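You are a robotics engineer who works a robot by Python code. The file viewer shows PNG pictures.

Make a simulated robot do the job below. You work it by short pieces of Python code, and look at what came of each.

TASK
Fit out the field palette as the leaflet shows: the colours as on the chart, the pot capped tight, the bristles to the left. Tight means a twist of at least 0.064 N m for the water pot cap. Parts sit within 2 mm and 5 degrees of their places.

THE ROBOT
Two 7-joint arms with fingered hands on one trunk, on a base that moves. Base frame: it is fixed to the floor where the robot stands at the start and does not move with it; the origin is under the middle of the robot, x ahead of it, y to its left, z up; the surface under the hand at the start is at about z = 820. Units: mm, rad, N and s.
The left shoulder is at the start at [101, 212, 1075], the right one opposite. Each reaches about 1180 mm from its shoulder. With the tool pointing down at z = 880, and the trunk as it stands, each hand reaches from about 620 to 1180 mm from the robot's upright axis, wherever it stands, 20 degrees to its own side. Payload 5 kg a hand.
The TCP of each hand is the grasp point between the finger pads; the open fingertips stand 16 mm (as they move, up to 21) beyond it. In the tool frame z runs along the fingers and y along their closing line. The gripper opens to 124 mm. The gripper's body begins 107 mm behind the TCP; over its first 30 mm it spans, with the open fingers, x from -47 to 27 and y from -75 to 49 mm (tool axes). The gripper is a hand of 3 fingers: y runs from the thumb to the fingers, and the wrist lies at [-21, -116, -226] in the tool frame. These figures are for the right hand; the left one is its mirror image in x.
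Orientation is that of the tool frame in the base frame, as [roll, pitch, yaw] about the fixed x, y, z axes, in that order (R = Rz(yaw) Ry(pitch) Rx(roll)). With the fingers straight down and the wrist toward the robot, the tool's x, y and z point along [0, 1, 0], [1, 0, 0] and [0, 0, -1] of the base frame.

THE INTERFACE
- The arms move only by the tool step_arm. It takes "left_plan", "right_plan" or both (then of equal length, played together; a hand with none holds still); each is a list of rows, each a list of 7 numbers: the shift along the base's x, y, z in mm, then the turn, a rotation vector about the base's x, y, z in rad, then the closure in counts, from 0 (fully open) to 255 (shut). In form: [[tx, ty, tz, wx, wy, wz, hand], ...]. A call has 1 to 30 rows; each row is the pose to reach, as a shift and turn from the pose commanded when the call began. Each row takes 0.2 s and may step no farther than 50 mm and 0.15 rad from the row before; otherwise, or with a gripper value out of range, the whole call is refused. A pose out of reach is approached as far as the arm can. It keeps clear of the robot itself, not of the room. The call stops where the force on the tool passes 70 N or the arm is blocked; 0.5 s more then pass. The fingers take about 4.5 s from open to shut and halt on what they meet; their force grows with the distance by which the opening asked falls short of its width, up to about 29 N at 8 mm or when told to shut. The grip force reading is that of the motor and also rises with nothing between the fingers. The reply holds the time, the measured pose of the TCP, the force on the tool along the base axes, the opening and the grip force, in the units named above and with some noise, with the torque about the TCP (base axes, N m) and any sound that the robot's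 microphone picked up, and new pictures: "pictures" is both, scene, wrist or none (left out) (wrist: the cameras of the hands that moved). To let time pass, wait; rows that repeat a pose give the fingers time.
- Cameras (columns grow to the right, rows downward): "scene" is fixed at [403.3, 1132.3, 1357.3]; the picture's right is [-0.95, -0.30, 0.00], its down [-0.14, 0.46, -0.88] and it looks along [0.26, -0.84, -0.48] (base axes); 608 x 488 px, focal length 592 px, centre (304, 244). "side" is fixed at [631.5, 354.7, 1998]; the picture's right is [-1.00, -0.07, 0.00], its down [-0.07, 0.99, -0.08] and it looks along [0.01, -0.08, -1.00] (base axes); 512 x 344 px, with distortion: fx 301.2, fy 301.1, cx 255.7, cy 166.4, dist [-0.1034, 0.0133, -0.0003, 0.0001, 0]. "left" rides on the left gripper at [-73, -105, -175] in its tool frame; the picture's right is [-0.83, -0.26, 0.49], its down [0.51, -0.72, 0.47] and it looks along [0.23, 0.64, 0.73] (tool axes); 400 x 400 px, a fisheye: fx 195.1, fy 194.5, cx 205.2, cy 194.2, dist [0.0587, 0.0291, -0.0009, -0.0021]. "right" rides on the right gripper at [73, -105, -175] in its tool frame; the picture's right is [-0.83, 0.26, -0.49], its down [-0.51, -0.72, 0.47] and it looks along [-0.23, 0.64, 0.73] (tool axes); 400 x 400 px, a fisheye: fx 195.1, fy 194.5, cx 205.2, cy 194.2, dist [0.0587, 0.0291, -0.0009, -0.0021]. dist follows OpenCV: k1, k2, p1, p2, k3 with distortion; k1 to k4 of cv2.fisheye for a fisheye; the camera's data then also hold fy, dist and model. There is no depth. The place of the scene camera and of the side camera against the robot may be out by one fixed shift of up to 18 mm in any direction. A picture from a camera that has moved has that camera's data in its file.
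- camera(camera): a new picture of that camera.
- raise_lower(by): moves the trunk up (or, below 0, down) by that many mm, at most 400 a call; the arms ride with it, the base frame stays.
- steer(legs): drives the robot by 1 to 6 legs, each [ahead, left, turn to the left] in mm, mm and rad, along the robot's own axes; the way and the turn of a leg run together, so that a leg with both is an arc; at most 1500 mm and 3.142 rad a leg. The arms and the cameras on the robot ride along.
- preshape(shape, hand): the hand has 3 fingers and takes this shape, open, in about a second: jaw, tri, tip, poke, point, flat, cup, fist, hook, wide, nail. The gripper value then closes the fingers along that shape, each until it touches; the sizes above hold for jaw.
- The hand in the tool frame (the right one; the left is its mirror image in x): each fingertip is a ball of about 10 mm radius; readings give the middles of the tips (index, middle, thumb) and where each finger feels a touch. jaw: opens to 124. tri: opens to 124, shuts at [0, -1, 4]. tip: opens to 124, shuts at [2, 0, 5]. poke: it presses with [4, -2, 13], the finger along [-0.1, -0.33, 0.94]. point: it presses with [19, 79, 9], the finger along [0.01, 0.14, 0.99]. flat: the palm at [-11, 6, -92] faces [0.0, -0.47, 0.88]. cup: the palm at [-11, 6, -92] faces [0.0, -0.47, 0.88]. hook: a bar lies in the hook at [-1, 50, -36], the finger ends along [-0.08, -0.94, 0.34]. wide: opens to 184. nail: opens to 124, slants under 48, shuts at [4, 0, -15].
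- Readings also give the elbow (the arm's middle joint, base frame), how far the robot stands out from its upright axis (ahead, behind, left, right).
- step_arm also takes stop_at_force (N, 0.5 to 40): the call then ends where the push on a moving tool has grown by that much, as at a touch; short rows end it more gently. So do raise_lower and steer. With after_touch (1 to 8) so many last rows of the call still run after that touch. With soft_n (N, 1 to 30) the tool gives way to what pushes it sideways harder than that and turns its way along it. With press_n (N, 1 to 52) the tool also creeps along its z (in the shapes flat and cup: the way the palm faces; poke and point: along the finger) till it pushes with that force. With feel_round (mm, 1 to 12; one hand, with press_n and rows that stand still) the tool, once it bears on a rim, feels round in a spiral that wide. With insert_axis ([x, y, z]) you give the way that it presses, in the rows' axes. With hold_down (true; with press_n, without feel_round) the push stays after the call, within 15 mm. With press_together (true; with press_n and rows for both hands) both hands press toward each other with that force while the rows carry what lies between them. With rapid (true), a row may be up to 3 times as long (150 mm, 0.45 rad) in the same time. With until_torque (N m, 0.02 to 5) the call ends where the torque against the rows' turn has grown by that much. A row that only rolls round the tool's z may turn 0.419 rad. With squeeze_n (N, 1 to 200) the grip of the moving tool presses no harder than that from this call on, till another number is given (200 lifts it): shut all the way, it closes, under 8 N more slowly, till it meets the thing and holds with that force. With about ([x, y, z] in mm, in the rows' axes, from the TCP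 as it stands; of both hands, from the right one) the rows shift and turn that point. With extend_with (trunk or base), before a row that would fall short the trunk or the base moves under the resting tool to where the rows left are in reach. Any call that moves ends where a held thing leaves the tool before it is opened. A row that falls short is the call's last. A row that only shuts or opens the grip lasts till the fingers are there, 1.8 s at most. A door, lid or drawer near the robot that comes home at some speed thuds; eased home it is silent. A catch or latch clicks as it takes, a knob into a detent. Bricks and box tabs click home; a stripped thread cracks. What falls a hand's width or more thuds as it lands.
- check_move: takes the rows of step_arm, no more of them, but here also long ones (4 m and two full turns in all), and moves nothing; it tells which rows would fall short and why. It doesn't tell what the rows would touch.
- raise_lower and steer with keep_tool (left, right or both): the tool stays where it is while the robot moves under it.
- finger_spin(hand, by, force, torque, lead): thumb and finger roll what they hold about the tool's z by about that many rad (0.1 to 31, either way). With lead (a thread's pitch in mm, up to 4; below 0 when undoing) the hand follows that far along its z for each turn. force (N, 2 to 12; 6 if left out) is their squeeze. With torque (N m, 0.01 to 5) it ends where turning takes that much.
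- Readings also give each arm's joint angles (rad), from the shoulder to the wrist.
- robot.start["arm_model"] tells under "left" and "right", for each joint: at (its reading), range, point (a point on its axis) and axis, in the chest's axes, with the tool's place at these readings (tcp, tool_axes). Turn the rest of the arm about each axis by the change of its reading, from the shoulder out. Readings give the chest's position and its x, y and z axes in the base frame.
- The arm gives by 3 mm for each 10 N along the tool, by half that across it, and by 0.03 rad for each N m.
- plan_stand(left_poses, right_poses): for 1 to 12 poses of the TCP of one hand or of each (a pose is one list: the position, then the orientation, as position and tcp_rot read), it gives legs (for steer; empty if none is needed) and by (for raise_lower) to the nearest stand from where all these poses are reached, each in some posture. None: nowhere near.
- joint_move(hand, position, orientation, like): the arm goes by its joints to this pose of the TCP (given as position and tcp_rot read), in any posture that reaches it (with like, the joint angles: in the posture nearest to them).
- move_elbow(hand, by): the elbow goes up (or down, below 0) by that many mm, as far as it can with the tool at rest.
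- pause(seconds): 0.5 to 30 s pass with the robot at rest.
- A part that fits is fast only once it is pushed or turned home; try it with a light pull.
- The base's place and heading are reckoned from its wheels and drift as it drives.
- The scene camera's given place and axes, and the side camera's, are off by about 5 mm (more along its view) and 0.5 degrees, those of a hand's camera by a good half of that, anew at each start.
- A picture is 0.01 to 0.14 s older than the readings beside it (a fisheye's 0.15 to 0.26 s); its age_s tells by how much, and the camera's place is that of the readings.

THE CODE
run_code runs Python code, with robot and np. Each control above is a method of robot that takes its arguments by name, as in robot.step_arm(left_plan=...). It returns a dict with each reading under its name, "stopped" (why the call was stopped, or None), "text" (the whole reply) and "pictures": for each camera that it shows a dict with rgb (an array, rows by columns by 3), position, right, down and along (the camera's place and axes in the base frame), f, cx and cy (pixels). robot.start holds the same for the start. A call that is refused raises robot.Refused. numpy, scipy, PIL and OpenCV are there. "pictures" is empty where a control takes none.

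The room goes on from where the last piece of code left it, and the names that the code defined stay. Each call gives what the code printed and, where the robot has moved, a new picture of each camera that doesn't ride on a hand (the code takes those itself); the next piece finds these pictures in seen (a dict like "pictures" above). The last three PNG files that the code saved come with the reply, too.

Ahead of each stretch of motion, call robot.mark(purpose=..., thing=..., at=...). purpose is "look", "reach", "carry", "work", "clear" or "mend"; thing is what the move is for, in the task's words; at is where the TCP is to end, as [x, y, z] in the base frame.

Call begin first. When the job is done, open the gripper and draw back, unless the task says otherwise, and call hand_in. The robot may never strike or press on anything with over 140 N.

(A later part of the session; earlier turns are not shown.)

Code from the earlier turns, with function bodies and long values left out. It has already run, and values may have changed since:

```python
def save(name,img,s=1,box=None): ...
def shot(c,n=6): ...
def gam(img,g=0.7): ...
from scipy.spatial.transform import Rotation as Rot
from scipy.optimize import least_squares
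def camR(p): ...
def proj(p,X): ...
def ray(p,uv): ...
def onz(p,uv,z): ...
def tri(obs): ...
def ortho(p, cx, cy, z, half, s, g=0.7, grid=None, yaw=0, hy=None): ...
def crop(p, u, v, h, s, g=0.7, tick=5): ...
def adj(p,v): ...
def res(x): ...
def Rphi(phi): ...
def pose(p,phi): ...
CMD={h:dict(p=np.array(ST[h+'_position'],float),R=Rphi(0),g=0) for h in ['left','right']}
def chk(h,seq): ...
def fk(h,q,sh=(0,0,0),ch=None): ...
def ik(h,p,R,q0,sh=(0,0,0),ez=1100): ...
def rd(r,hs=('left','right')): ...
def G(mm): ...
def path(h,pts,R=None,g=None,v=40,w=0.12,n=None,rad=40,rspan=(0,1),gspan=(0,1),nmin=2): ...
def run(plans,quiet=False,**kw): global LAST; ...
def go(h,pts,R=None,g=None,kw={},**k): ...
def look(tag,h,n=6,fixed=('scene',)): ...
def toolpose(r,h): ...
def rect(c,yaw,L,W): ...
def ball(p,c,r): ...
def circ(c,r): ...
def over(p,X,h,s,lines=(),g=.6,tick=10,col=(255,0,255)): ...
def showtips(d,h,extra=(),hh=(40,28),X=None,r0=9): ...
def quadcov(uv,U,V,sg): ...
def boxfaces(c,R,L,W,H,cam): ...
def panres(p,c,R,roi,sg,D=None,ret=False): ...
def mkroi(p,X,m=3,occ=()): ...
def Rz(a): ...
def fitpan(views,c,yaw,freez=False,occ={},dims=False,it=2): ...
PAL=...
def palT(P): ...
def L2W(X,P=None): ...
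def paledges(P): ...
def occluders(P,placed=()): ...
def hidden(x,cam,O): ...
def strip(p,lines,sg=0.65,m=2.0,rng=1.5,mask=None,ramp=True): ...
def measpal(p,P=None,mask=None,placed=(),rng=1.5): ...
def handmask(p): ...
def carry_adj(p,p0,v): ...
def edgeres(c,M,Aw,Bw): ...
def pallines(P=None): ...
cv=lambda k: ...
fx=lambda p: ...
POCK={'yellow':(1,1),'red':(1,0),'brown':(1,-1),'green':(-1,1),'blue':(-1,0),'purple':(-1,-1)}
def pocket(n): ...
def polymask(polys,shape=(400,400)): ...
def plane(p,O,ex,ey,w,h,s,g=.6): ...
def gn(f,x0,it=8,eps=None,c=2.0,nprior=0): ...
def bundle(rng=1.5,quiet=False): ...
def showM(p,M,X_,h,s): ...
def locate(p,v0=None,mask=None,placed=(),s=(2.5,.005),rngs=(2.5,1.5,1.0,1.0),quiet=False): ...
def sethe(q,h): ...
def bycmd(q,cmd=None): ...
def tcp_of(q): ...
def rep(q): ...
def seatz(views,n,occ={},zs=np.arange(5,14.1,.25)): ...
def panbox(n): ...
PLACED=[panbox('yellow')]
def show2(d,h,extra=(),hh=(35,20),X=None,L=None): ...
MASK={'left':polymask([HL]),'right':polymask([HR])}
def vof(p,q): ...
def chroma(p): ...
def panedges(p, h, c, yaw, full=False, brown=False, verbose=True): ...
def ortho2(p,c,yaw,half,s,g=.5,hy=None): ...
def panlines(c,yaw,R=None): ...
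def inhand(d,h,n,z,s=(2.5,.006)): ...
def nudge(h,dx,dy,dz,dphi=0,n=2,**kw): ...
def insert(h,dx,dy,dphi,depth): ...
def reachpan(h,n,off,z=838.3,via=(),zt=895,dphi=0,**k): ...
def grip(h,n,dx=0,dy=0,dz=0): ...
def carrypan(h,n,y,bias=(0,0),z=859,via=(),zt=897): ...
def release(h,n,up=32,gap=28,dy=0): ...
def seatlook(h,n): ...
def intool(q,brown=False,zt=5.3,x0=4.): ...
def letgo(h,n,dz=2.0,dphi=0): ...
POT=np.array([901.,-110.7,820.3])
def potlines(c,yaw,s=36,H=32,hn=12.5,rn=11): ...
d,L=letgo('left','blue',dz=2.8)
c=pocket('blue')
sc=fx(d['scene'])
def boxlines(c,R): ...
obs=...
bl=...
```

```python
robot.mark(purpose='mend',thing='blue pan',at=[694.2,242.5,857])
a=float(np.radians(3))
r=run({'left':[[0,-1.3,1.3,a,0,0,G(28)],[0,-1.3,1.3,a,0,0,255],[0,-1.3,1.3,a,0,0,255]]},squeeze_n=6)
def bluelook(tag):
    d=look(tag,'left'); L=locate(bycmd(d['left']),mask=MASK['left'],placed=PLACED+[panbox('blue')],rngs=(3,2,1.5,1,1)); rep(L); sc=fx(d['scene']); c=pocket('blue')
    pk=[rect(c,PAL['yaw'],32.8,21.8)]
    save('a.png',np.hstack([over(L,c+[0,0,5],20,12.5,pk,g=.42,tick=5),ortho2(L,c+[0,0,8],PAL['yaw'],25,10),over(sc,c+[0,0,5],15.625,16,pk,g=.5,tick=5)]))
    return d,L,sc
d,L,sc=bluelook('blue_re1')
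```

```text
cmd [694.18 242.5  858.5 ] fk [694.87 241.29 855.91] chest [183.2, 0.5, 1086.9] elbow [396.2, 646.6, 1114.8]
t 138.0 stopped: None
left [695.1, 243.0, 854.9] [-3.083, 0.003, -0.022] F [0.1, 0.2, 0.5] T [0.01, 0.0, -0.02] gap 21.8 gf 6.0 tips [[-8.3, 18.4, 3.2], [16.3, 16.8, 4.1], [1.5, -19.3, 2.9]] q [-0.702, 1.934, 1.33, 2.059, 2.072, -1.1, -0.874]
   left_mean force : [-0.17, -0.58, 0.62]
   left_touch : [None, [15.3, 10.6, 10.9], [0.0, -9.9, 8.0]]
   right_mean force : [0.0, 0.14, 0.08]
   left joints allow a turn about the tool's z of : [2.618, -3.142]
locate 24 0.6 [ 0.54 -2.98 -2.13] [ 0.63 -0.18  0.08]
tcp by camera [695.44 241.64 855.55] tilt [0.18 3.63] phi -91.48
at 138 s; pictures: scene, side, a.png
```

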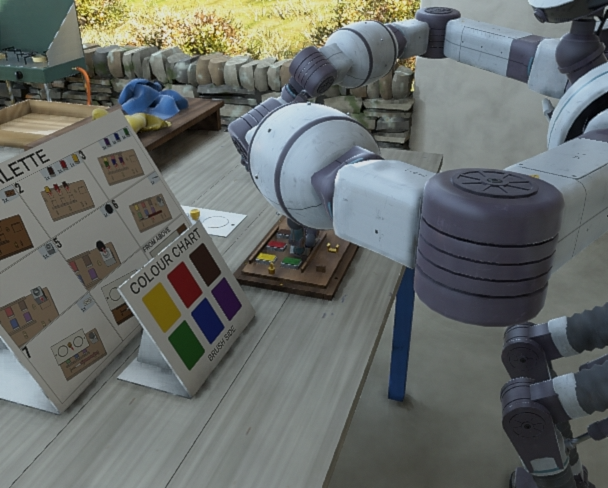

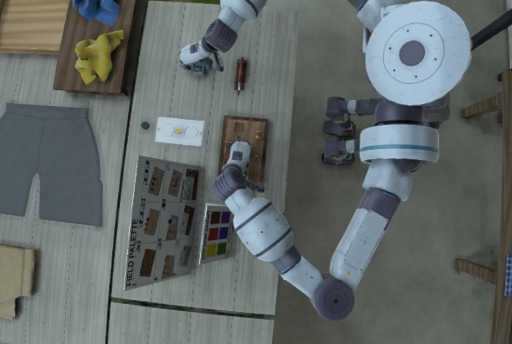

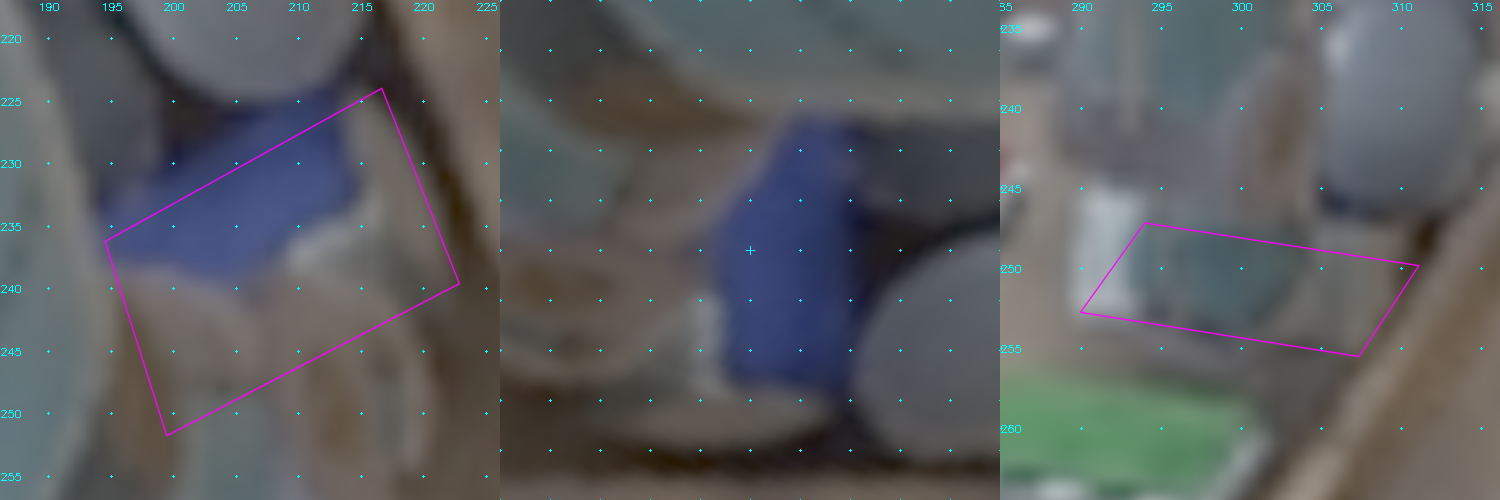

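```python
rows=[]
for k in range(1,7):
    a=np.radians(-12)*k/6; v=np.array([0,-8.5,16]); s=Rot.from_rotvec([a,0,0]).apply(v)-v+np.array([0,-1.0*(k/6)**2,1.6*k/6])
    rows.append([*map(float,s),float(a),0,0,255])
r=run({'left':rows},squeeze_n=8)
d,L,sc=bluelook('blue_re2')
```

```text
cmd [694.18 245.01 861.52] fk [694.59 243.94 859.6 ] chest [183.2, 0.5, 1086.9] elbow [367.0, 660.2, 1095.4]
t 139.7 stopped: None
left [693.8, 244.0, 858.7] [2.988, -0.01, -0.026] F [-0.6, 0.6, 1.3] T [0.0, 0.02, 0.0] gap 12.3 gf 7.9 tips [[-7.6, 12.5, 3.6], [16.0, 13.0, 5.6], [-0.5, -15.1, 3.5]] q [-0.766, 1.859, 1.358, 2.026, 2.269, -1.023, -1.084]
   left_touch : [[-8.1, 6.8, 10.2], [12.1, 11.2, 14.7], [0.1, -8.6, 7.9]]
   left joints allow a turn about the tool's z of : [2.443, -3.316]
locate 26 0.55 [ 0.89 -2.28 -0.65] [ 0.88 -0.13 -0.11]
tcp by camera [695.17 245.04 859.  ] tilt [ 0.11 -8.09] phi -91.71
at 140 s; pictures: scene, side, a.png
```

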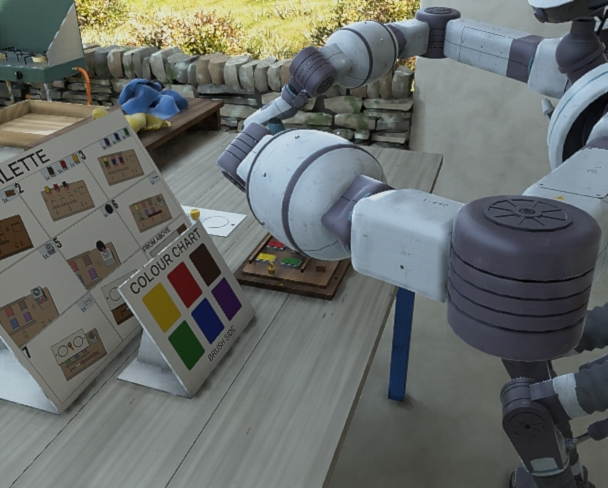

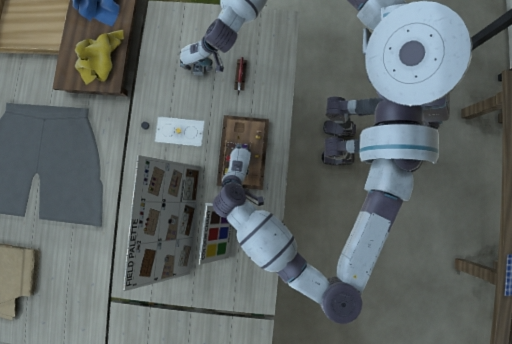

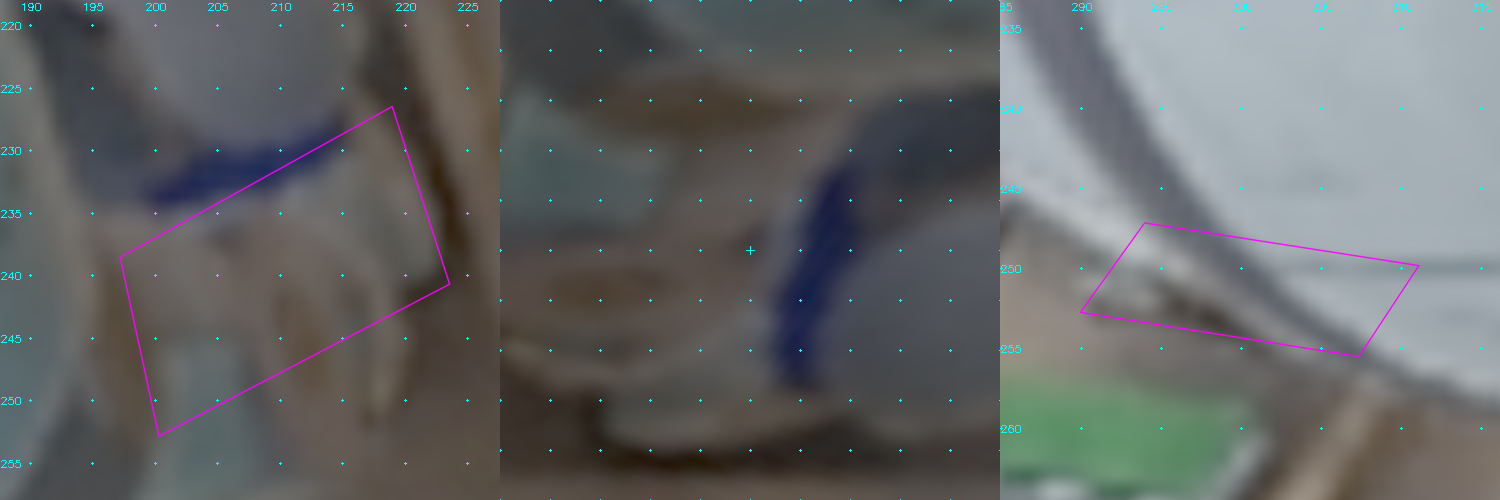

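```python
r=run({'left':[[0,0,0,0,0,0,G(22)]]},quiet=True)
c=CMD['left']['p']
robot.mark(purpose='mend',thing='blue pan',at=[696,228.5,862])
r=go('left',[[c[0],c[1],876],[696,228.5,876]],-91.3,v=9,rad=8,rspan=(.15,1))
d,L,sc=bluelook('blue_re3')
```

```text
cmd [696.  228.5 876. ] fk [697.3  227.38 873.79] chest [183.9, 0.2, 1088.8] elbow [397.3, 651.0, 1113.9]
t 142.5 stopped: None
left [695.7, 227.2, 872.9] [-3.139, -0.003, -0.022] F [0.9, 0.2, 0.5] T [-0.03, -0.01, 0.02] gap 20.2 gf 0.1 tips [[-7.8, 20.9, 4.9], [16.1, 19.9, 5.3], [0.6, -22.3, 3.6]] q [-0.717, 1.934, 1.37, 2.059, 2.114, -1.082, -0.881]
   left joints allow a turn about the tool's z of : [2.618, -3.142]
locate 27 0.82 [ 1.23  0.7  -2.66] [0.12 0.33 0.17]
tcp by camera [696.52 229.79 872.7 ] tilt [-0.33  0.12] phi -91.13
at 142 s; pictures: scene, side, a.png
```

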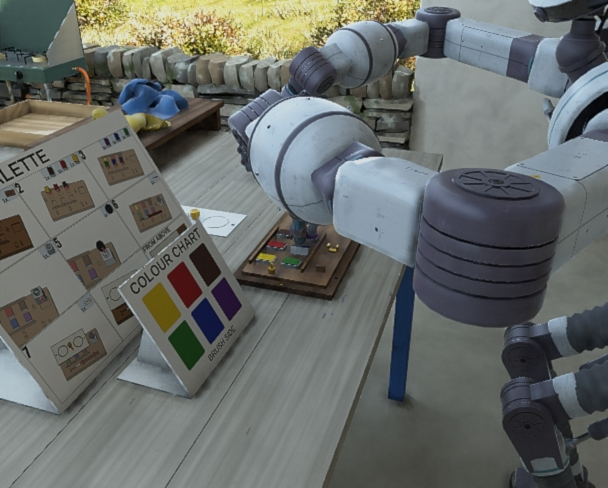

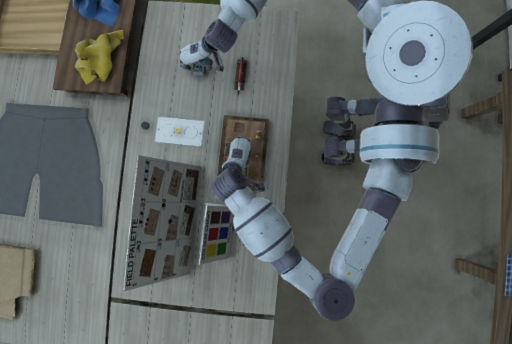

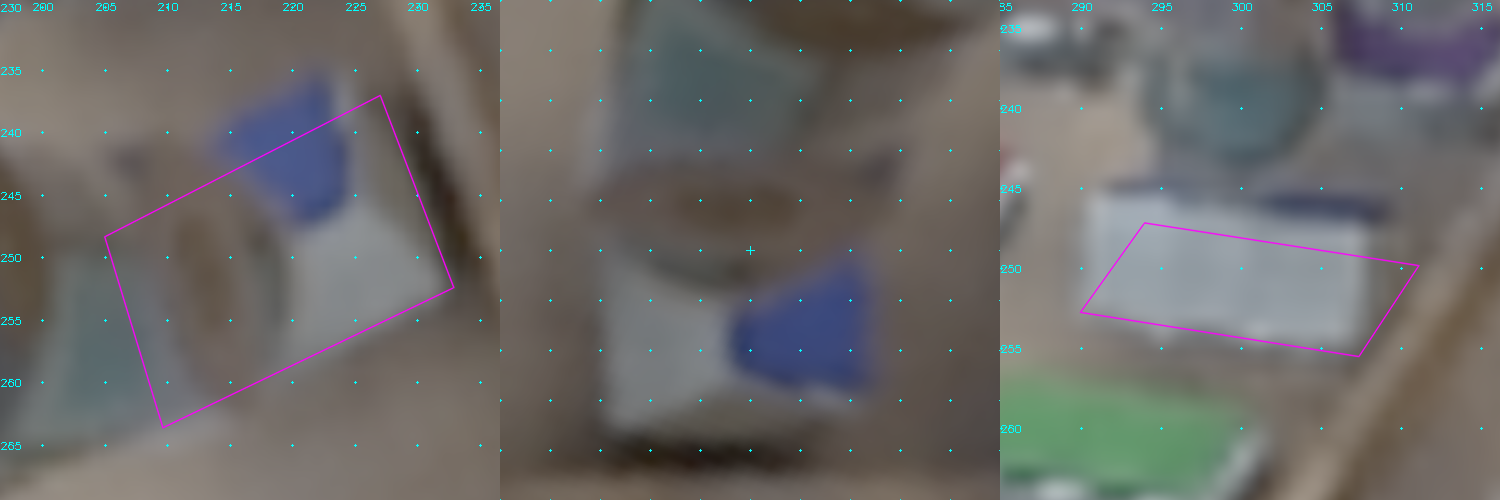

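```python
rows=[[0,0,-4,0,0,0,G(22)],[0,0,-7,0,0,0,G(22)]]+[[0,-0.12*k,-7-1.1*k,0,0,0,G(22)] for k in range(1,17)]
r=run({'left':rows},stop_at_force=20,squeeze_n=200)
d,L,sc=bluelook('blue_re4')
```

```text
cmd [698.1 226.6 865.8] fk [697.36 226.76 866.26] chest [183.5, 0.4, 1088.7] elbow [398.7, 645.1, 1114.8]
t 145.4 stopped: stopped in row 12 (left hand): the force on the tool changed by as much as was asked; the commanded pose now lies on the row's line, as far along as the tool got
left [698.1, 226.6, 865.8] [-3.133, -0.005, -0.022] F [1.5, 0.5, 3.5] T [0.08, -0.01, -0.03] gap 21.7 gf 0.1 tips [[-7.8, 20.9, 4.9], [16.1, 19.9, 5.3], [0.6, -22.3, 3.6]] q [-0.717, 1.939, 1.354, 2.059, 2.105, -1.072, -0.881]
   left_touch : [None, None, [-0.9, -20.1, 11.9]]
   left joints allow a turn about the tool's z of : [2.618, -3.142]
   stopped in row 12 (left hand) : the force on the tool changed by as much as was asked; the commanded pose now lies on the row's line, as far along as the tool got
locate 25 0.67 [-1.14  0.89  1.66] [ 0.19 -0.26 -0.05]
tcp by camera [697.66 227.99 867.45] tilt [0.26 0.19] phi -91.35
at 145 s; pictures: scene, side, a.png
```

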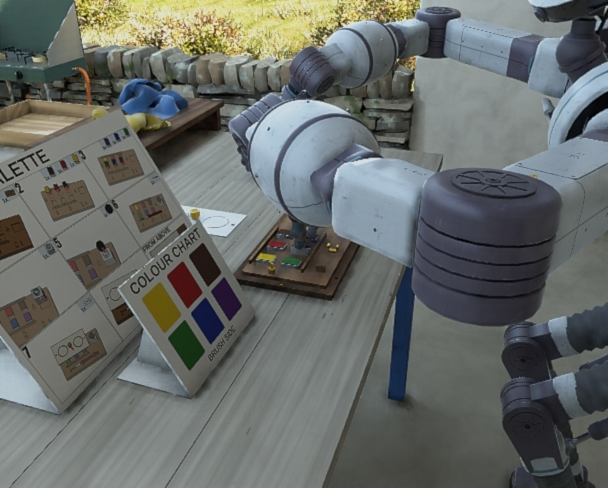

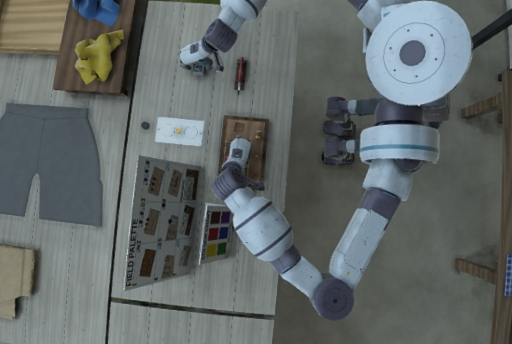

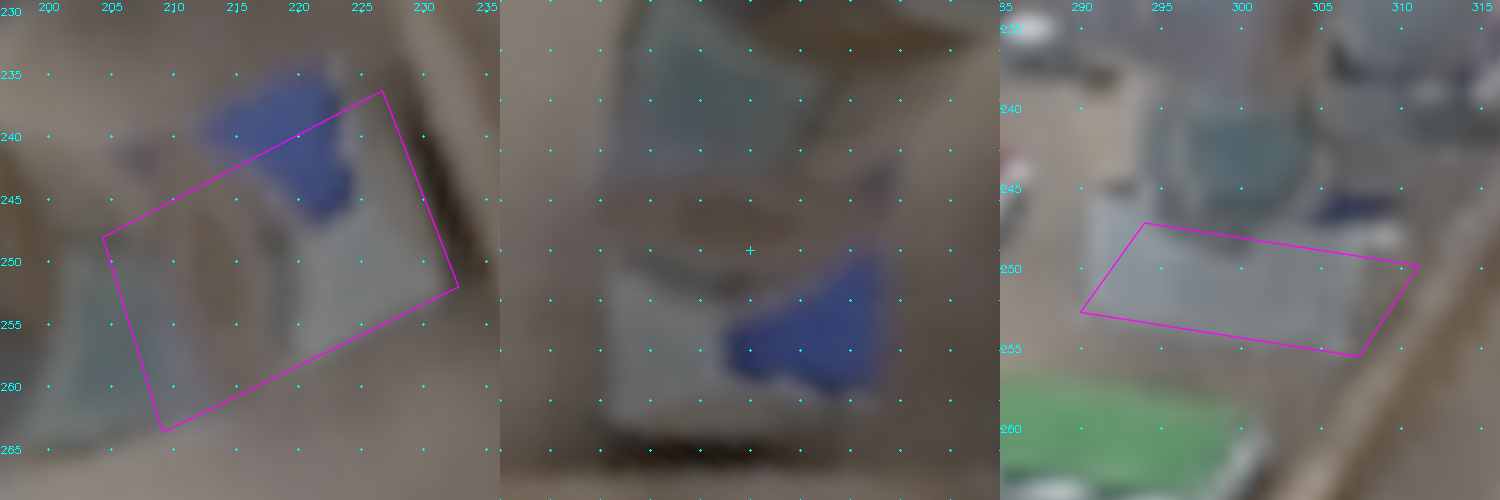

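```python
robot.mark(purpose='mend',thing='blue pan',at=[698,232,866])
rows=[[0,0.65*k,0,0,0,0,G(22)] for k in range(1,9)]
r=run({'left':rows},press_n=4,hold_down=True)
d,L,sc=bluelook('blue_re5')
```

```text
cmd [696.4 234.1 860.6] fk [695.81 232.93 860.15] chest [183.8, 0.6, 1088.8] elbow [398.9, 649.8, 1111.4]
t 147.6 stopped: None
left [696.4, 234.1, 860.6] [-3.137, -0.003, -0.019] F [0.4, 1.5, 1.1] T [0.03, 0.01, -0.03] gap 21.6 gf 0.0 tips [[-7.8, 20.9, 4.9], [16.1, 19.9, 5.3], [-0.7, -22.6, 3.3]] q [-0.723, 1.927, 1.347, 2.058, 2.108, -1.07, -0.899]
   left_still pressing with : 4
   left_touch : [None, None, [-0.2, -17.1, 10.1]]
   left joints allow a turn about the tool's z of : [2.618, -3.142]
locate 27 0.75 [ 0.25 -2.36  1.03] [ 0.71 -0.11 -0.06]
tcp by camera [696.89 233.88 860.46] tilt [0.11 0.71] phi -91.36
at 148 s; pictures: scene, side, a.png
```

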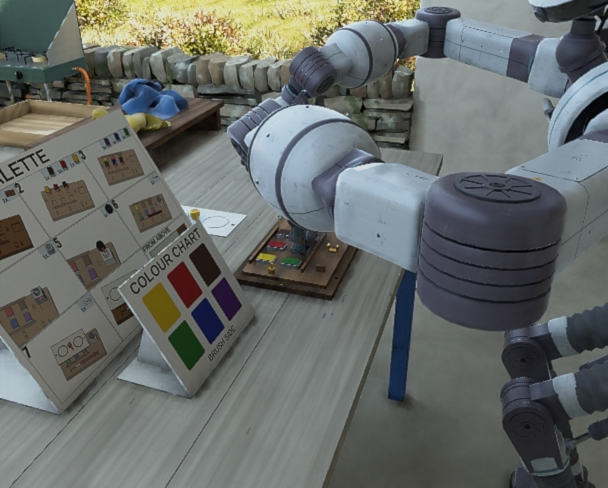

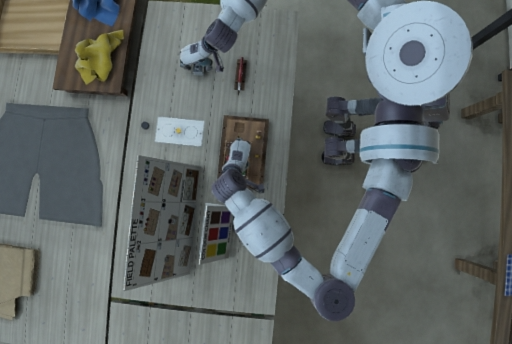

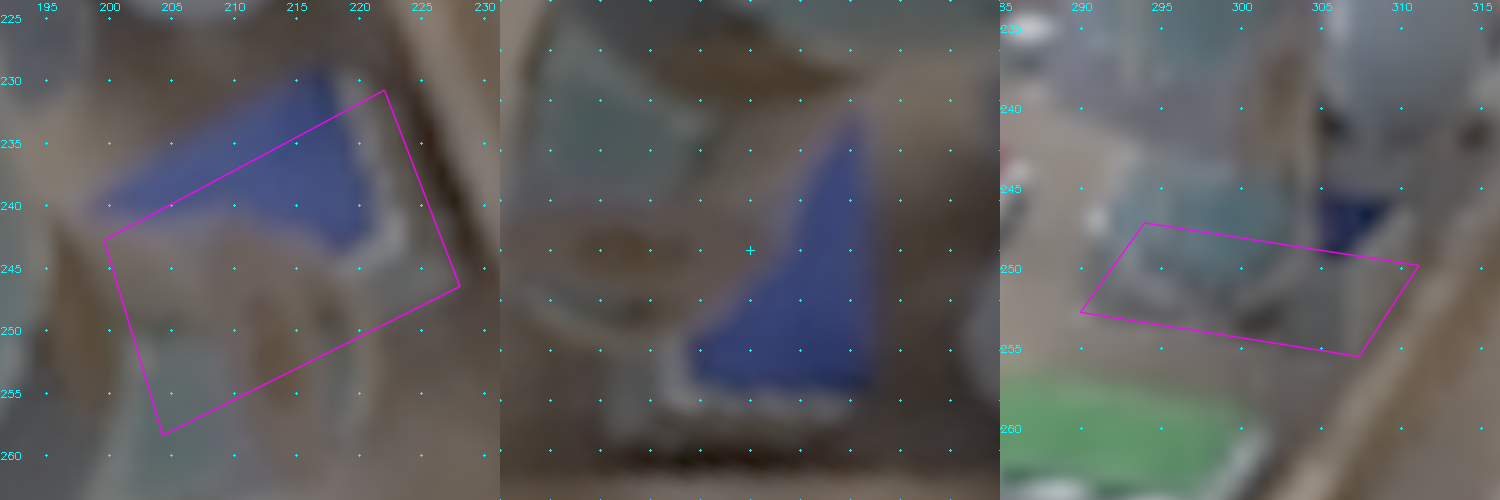

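```python
robot.mark(purpose='mend',thing='blue pan',at=[696,218,861])
r=run({'left':[[0,.7,4,0,0,0,G(22)],[0,0,9,0,0,0,G(22)],[0,-4,13,0,0,0,G(22)],[0,-10,14,0,0,0,G(22)],[0,-16,14,0,0,0,G(22)]]})
d,L,sc=bluelook('blue_re6')
```

```text
cmd [696.4 218.1 874.6] fk [696.29 216.48 874.25] chest [183.9, 0.4, 1088.8] elbow [404.6, 644.0, 1118.8]
t 149.0 stopped: None
left [696.3, 215.5, 873.5] [-3.136, -0.004, -0.021] F [0.5, 0.7, 0.4] T [-0.02, 0.02, 0.0] gap 21.5 gf 0.0 tips [[-7.8, 20.9, 4.9], [16.1, 19.9, 5.3], [-0.7, -22.6, 3.3]] q [-0.698, 1.953, 1.349, 2.068, 2.11, -1.065, -0.859]
   left joints allow a turn about the tool's z of : [2.618, -3.142]
locate 30 1.23 [ 0.59 -2.4   0.91] [ 0.86 -0.01 -0.08]
tcp by camera [696.89 218.27 873.95] tilt [0.01 0.86] phi -91.38
at 149 s; pictures: scene, side, a.png
```

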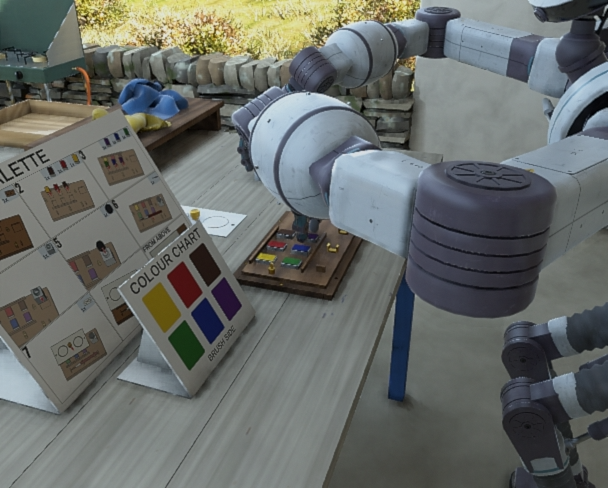

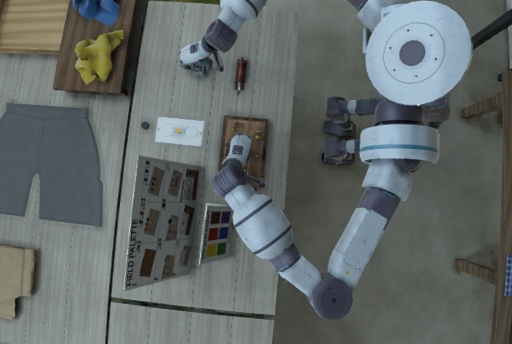

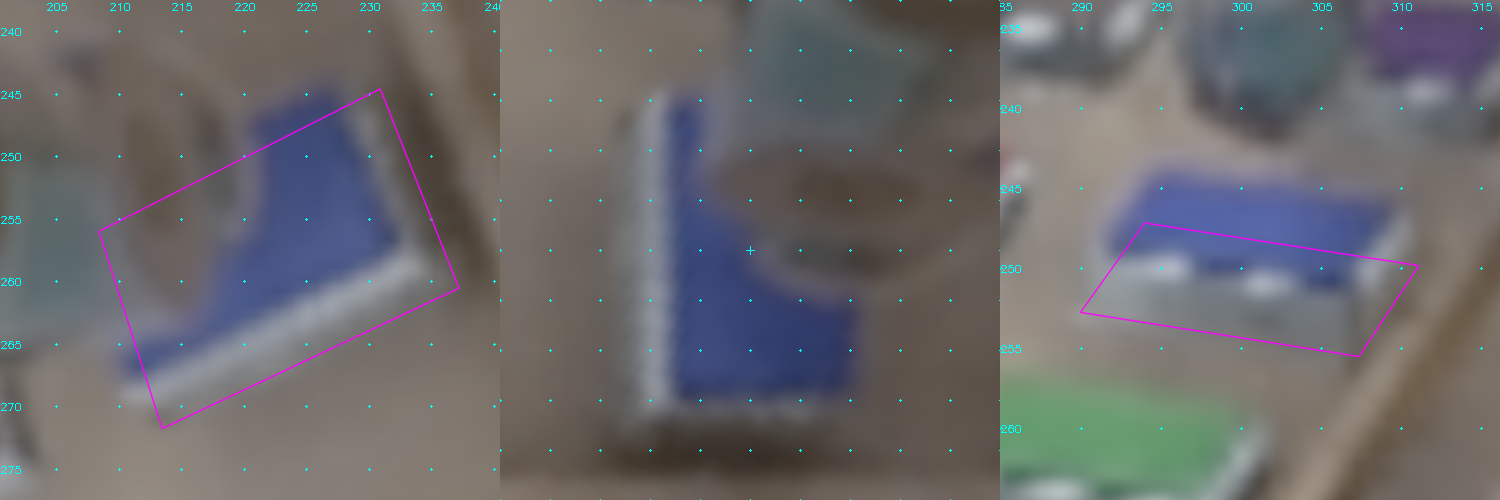

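```python
sc=fx(shot('scene',10))
for n in ['yellow','red','green','blue']: print(n,seatz([sc],n),seatz([chroma(sc)],n))
save('a.png',over(sc,L2W([0,0,5]),40,14,[rect(pocket(n)+[0,0,8],PAL['yaw'],29,18) for n in POCK],tick=0)[200:920])
save('b.png',ortho2(L,L2W([-10,25,8]),PAL['yaw'],55,8,hy=60))
```

```text
yellow [(np.float64(8.75), 15.4)] [(np.float64(9.0), 5.2)]
red [(np.float64(7.0), 13.0)] [(np.float64(8.25), 2.5)]
green [(np.float64(7.0), 10.2)] [(np.float64(8.5), 2.1)]
blue [(np.float64(7.0), 11.8)] [(np.float64(8.25), 2.8)]
at 149 s; pictures: a.png, b.png
```

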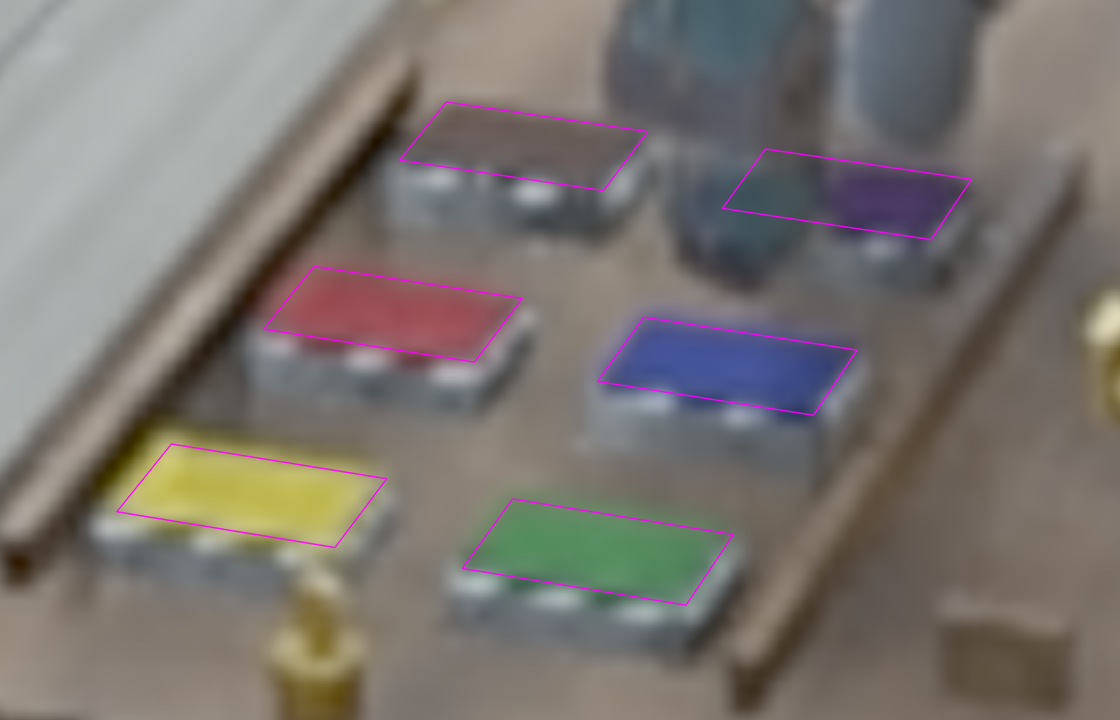

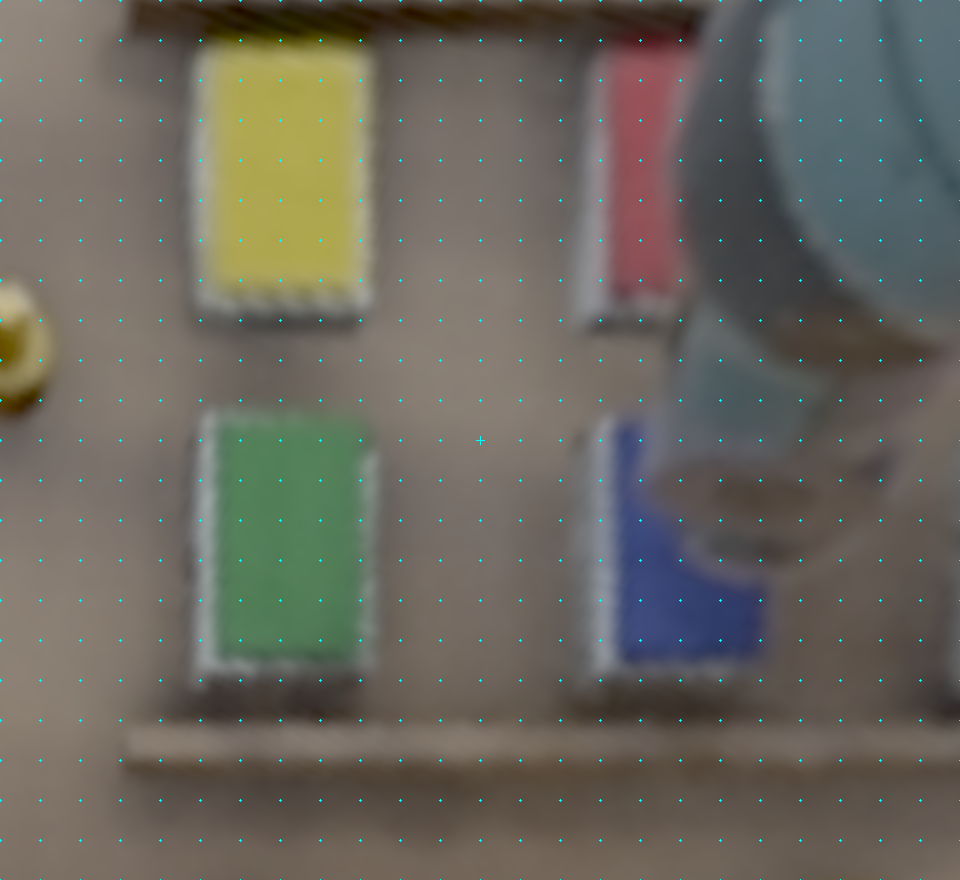

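```python
PLACED.append(panbox('blue'))
c=CMD['left']['p']; T=[520,445,1010]
rows=path('left',[[c[0],c[1],915],T],-5,G(60),v=38,rad=35,rspan=(.15,1),gspan=(.2,1))
m=robot.check_move(left_plan=rows)['text']; print(m)
if 'every row' in m:
    robot.mark(purpose='clear',thing='blue pan',at=T)
    r=run({'left':rows})
    d=look('l_park','left',n=10)
    LP_=locate(bycmd(d['left']),placed=PLACED,rngs=(3,2.5,2,1.5,1,1),s=(4,.008))
    save('a.png',gam(d['left']['rgb'],.55),2.5)
    save('b.png',showM(LP_,LP_['M'],L2W([-20,-30,0]),85,6))
```

```text
every row is in reach
left fingertips at the last pose, as now bent (base frame): [[539.0, 434.0, 1004.0], [541.0, 458.0, 1004.0], [498.0, 446.0, 1006.0]]
cmd [ 520.  445. 1010.] fk [ 519.13  444.31 1008.13] chest [183.8, 0.6, 1089.2] elbow [79.0, 670.9, 1011.7]
t 153.3 stopped: None
left [519.2, 442.9, 1008.1] [-3.137, 0.002, 1.487] F [-0.5, 0.0, -0.4] T [0.01, 0.01, -0.03] gap 58.1 gf 0.1 tips [[-8.0, 38.6, 4.3], [15.8, 39.5, 4.5], [-0.3, -40.6, 4.6]] q [-0.412, 1.206, 1.669, 2.475, 1.634, -1.503, 0.469]
   left joints allow a turn about the tool's z of : [2.269, 0.0]
locate 42 0.31 [-2.72 -1.09 -3.35] [ 0.23  0.27 -0.16]
at 153 s; pictures: scene, side, a.png, b.png
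```

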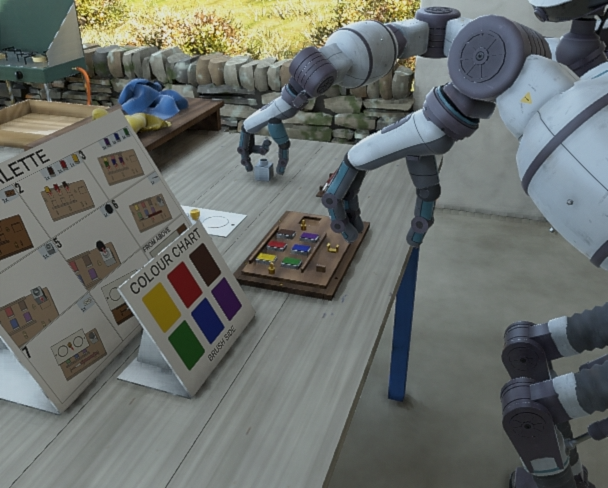

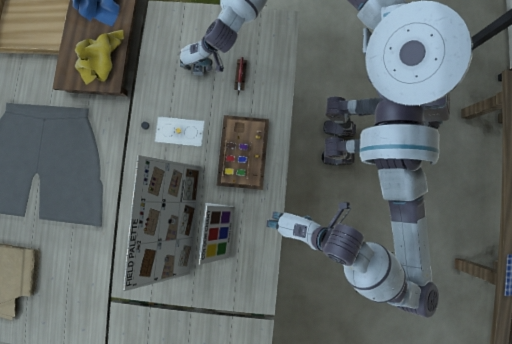

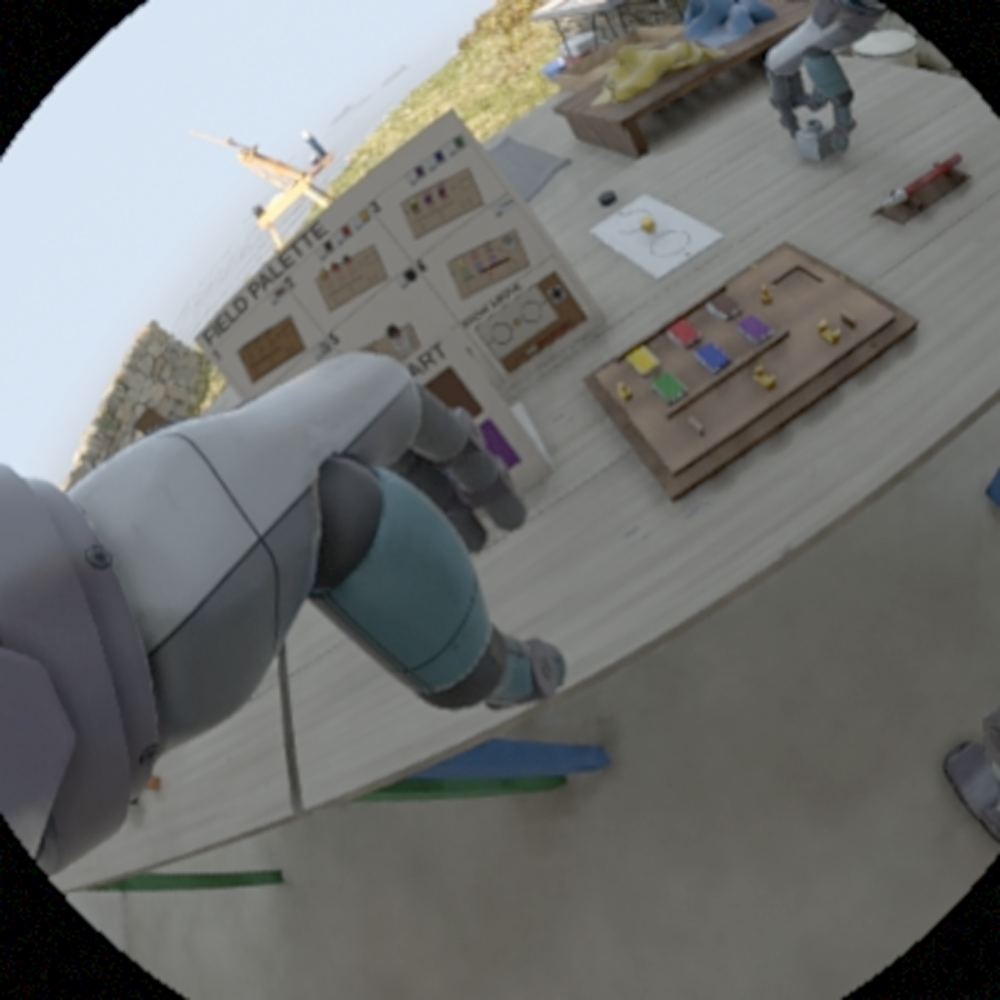

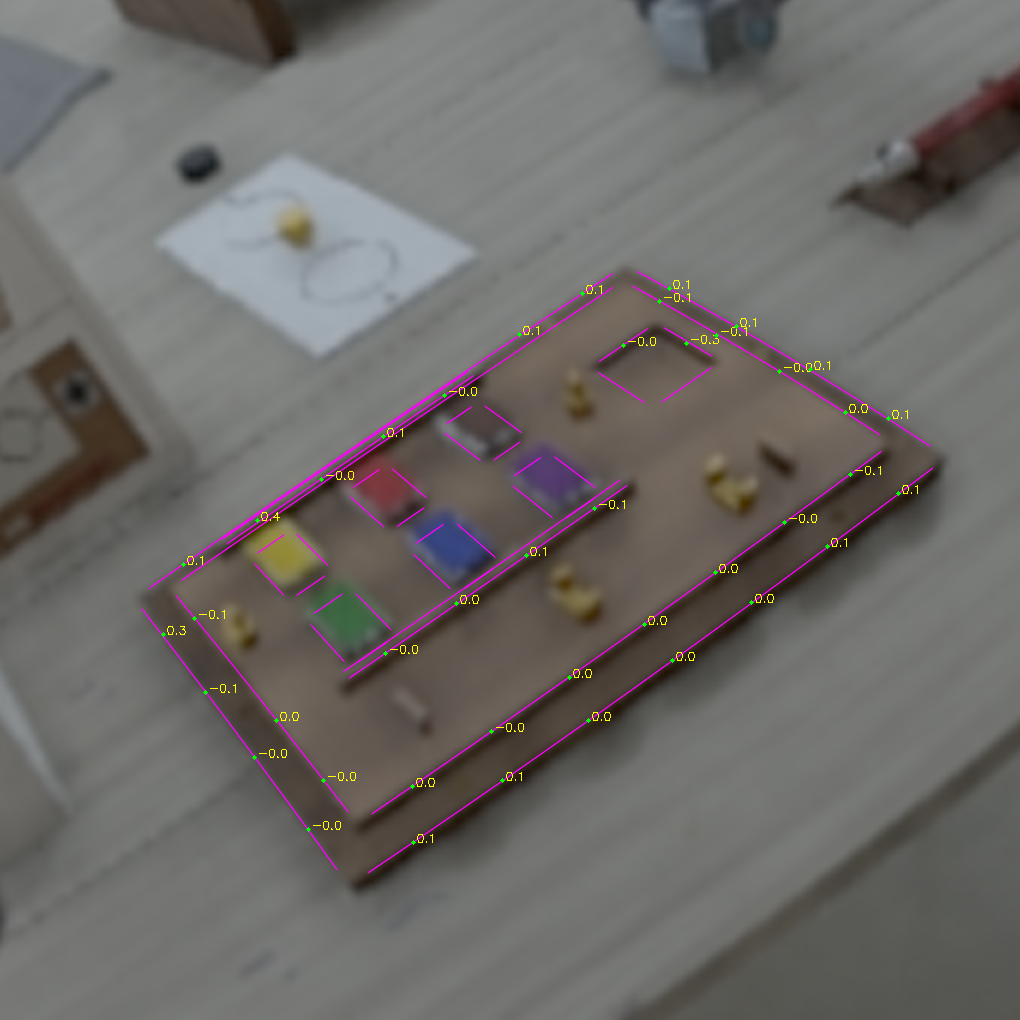

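```python
def leftview(n=8):
    q=dict(LP_); s=shot('left',n); q['f32']=s['f32']; q['rgb']=s['rgb']; return q
robot.mark(purpose='reach',thing='water pot',at=(CMD['right']['p']+[.8,.8,0]).tolist())
r=run({'right':[[.8,.8,0,0,0,0,G(52)],[.8,.8,0,0,0,0,255],[.8,.8,0,0,0,0,255]]},squeeze_n=12)
d=look('pot_grip','right')
save('a.png',show2(d,'right',potlines(POT,.7),hh=(45,25)))
Lt=bycmd(d['right'],(np.array([0,0,848.5]),Rphi(0)))
save('b.png',np.hstack([ortho2(Lt,[0,0,z],0,30,8) for z in (819,852,864.5)]))
```

```text
cmd [ 901.81 -110.9   848.5 ] fk [ 903.98 -113.57  848.5 ] chest [183.7, 0.6, 1089.2] elbow [566.6, -513.4, 1106.2]
t 155.6 stopped: None
right [903.8, -111.8, 849.4] [-3.14, 0.005, 1.585] F [-0.2, -0.5, 0.0] T [-0.02, 0.0, 0.01] gap 30.0 gf 12.0 tips [[1.4, 24.4, 4.6], [-13.0, -4.7, -66.1], [-0.5, -27.8, 2.8]] q [2.307, 0.77, -1.7, 1.902, 1.009, -1.239, 1.244]
   left_mean force : [0.33, -0.22, 0.17]
   right_mean force : [0.21, -0.32, 0.1]
   right_touch : [[0.5, 17.1, 5.6], None, [0.0, -21.0, 4.4]]
   right joints allow a turn about the tool's z of : [2.094, -3.84]
at 156 s; pictures: scene, side, a.png, b.png
```

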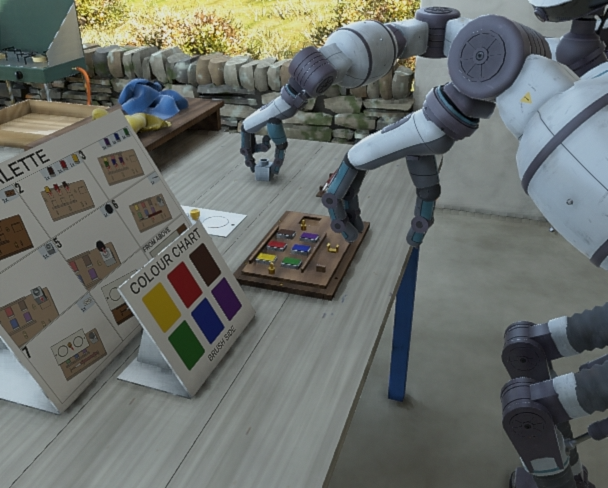

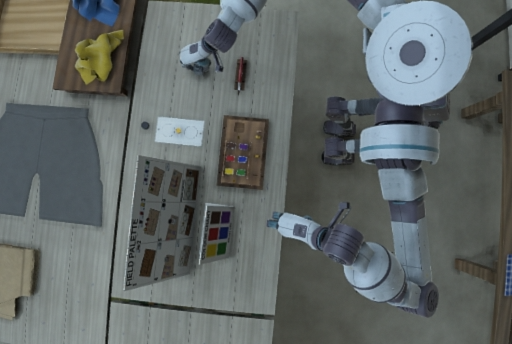

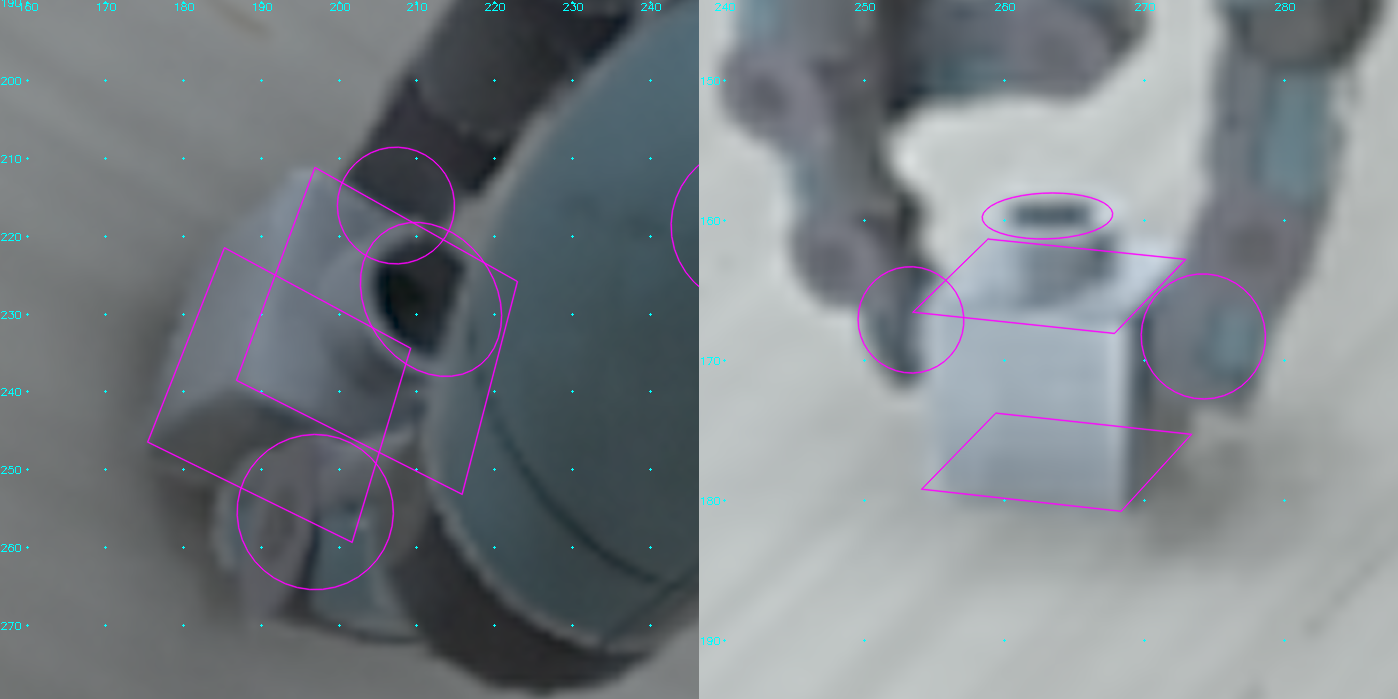

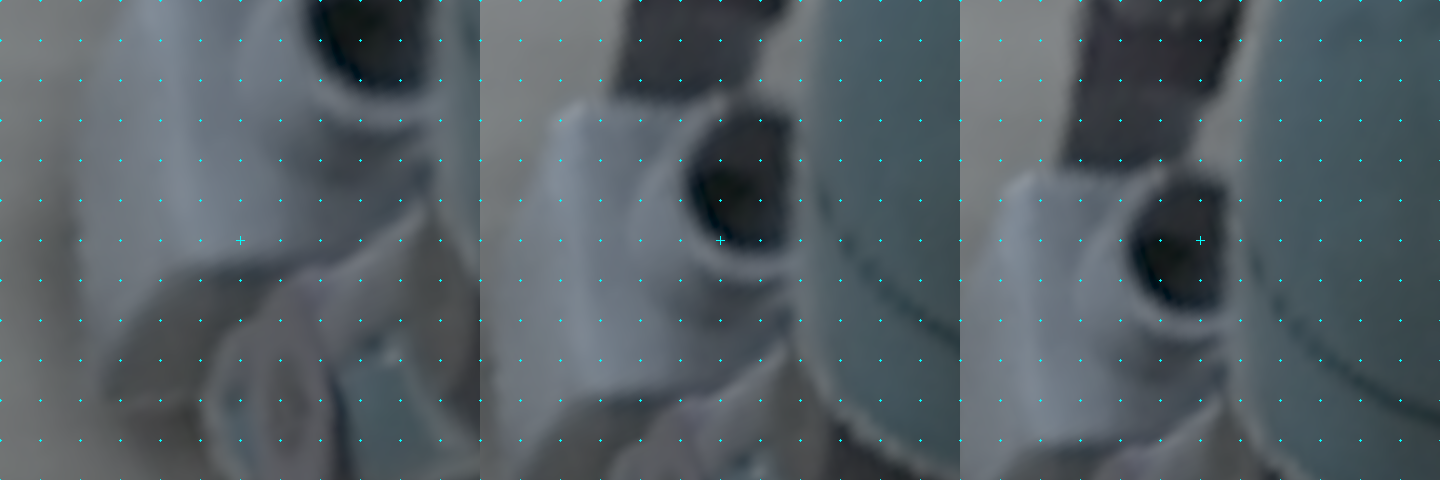

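```python
Q=L2W([PAL['qu'],PAL['qv'],0]); phi=PAL['yaw']-4.7; T=Q-Rz(phi)@[-.6,.5,0]; T[2]=870.5
robot.mark(purpose='carry',thing='water pot',at=[float(T[0]),float(T[1]),860])
c=CMD['right']['p']
r=go('right',[[c[0],c[1],900],[T[0],T[1],900],T],phi,v=32,rad=28,rspan=(.12,.88))
d=look('pot_over','right')
def potlook(d,zb):
    potocc=[((-20,-145,0),(20,-104,zb+33))]
    L=locate(bycmd(d['right']),mask=MASK['right'],placed=PLACED+potocc,rngs=(3,2,1.5,1,1),s=(2.5,.006)); rep(L)
    sc=fx(d['scene']); Lv=leftview(); pk=[rect(Q,PAL['yaw'],38,38)]; pl=potlines(Q+[0,0,zb],PAL['yaw'],H=33)
    save('a.png',np.vstack([np.hstack([ortho2(L,Q+[0,0,z],PAL['yaw'],30,8,g=.45) for z in (zb,zb+33,zb+45.5)]),
       np.hstack([over(L,Q+[0,0,20],30,8,pk,g=.45),over(sc,Q+[0,0,20],20,12,pk+pl),over(Lv,Q+[0,0,20],15,16,pk+pl)])]))
    return L,sc,Lv
L,sc,Lv=potlook(d,3)
```

```text
cmd [718.2  114.41 870.5 ] fk [719.69 110.19 867.8 ] chest [183.2, 0.4, 1089.8] elbow [660.4, -338.3, 1139.3]
t 158.8 stopped: None
right [720.7, 109.7, 868.7] [-3.135, 0.003, 1.476] F [-0.3, -0.4, -0.6] T [-0.03, -0.01, 0.02] gap 31.0 gf 11.8 tips [[1.9, 23.5, 4.9], [-12.6, -4.7, -70.5], [-0.5, -27.8, 2.8]] q [2.347, 0.342, -1.663, 2.128, 1.047, -1.662, 1.874]
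   right_touch : [[0.8, 16.5, 5.0], None, [-0.3, -20.5, 3.3]]
   right joints allow a turn about the tool's z of : [1.222, -4.538]
locate 26 0.67 [ 1.86  2.29 -0.46] [-0.39  0.64  0.49]
tcp by camera [718.79 116.34 869.5 ] tilt [-0.63 -0.39] phi -5.21
at 159 s; pictures: scene, side, a.png
```

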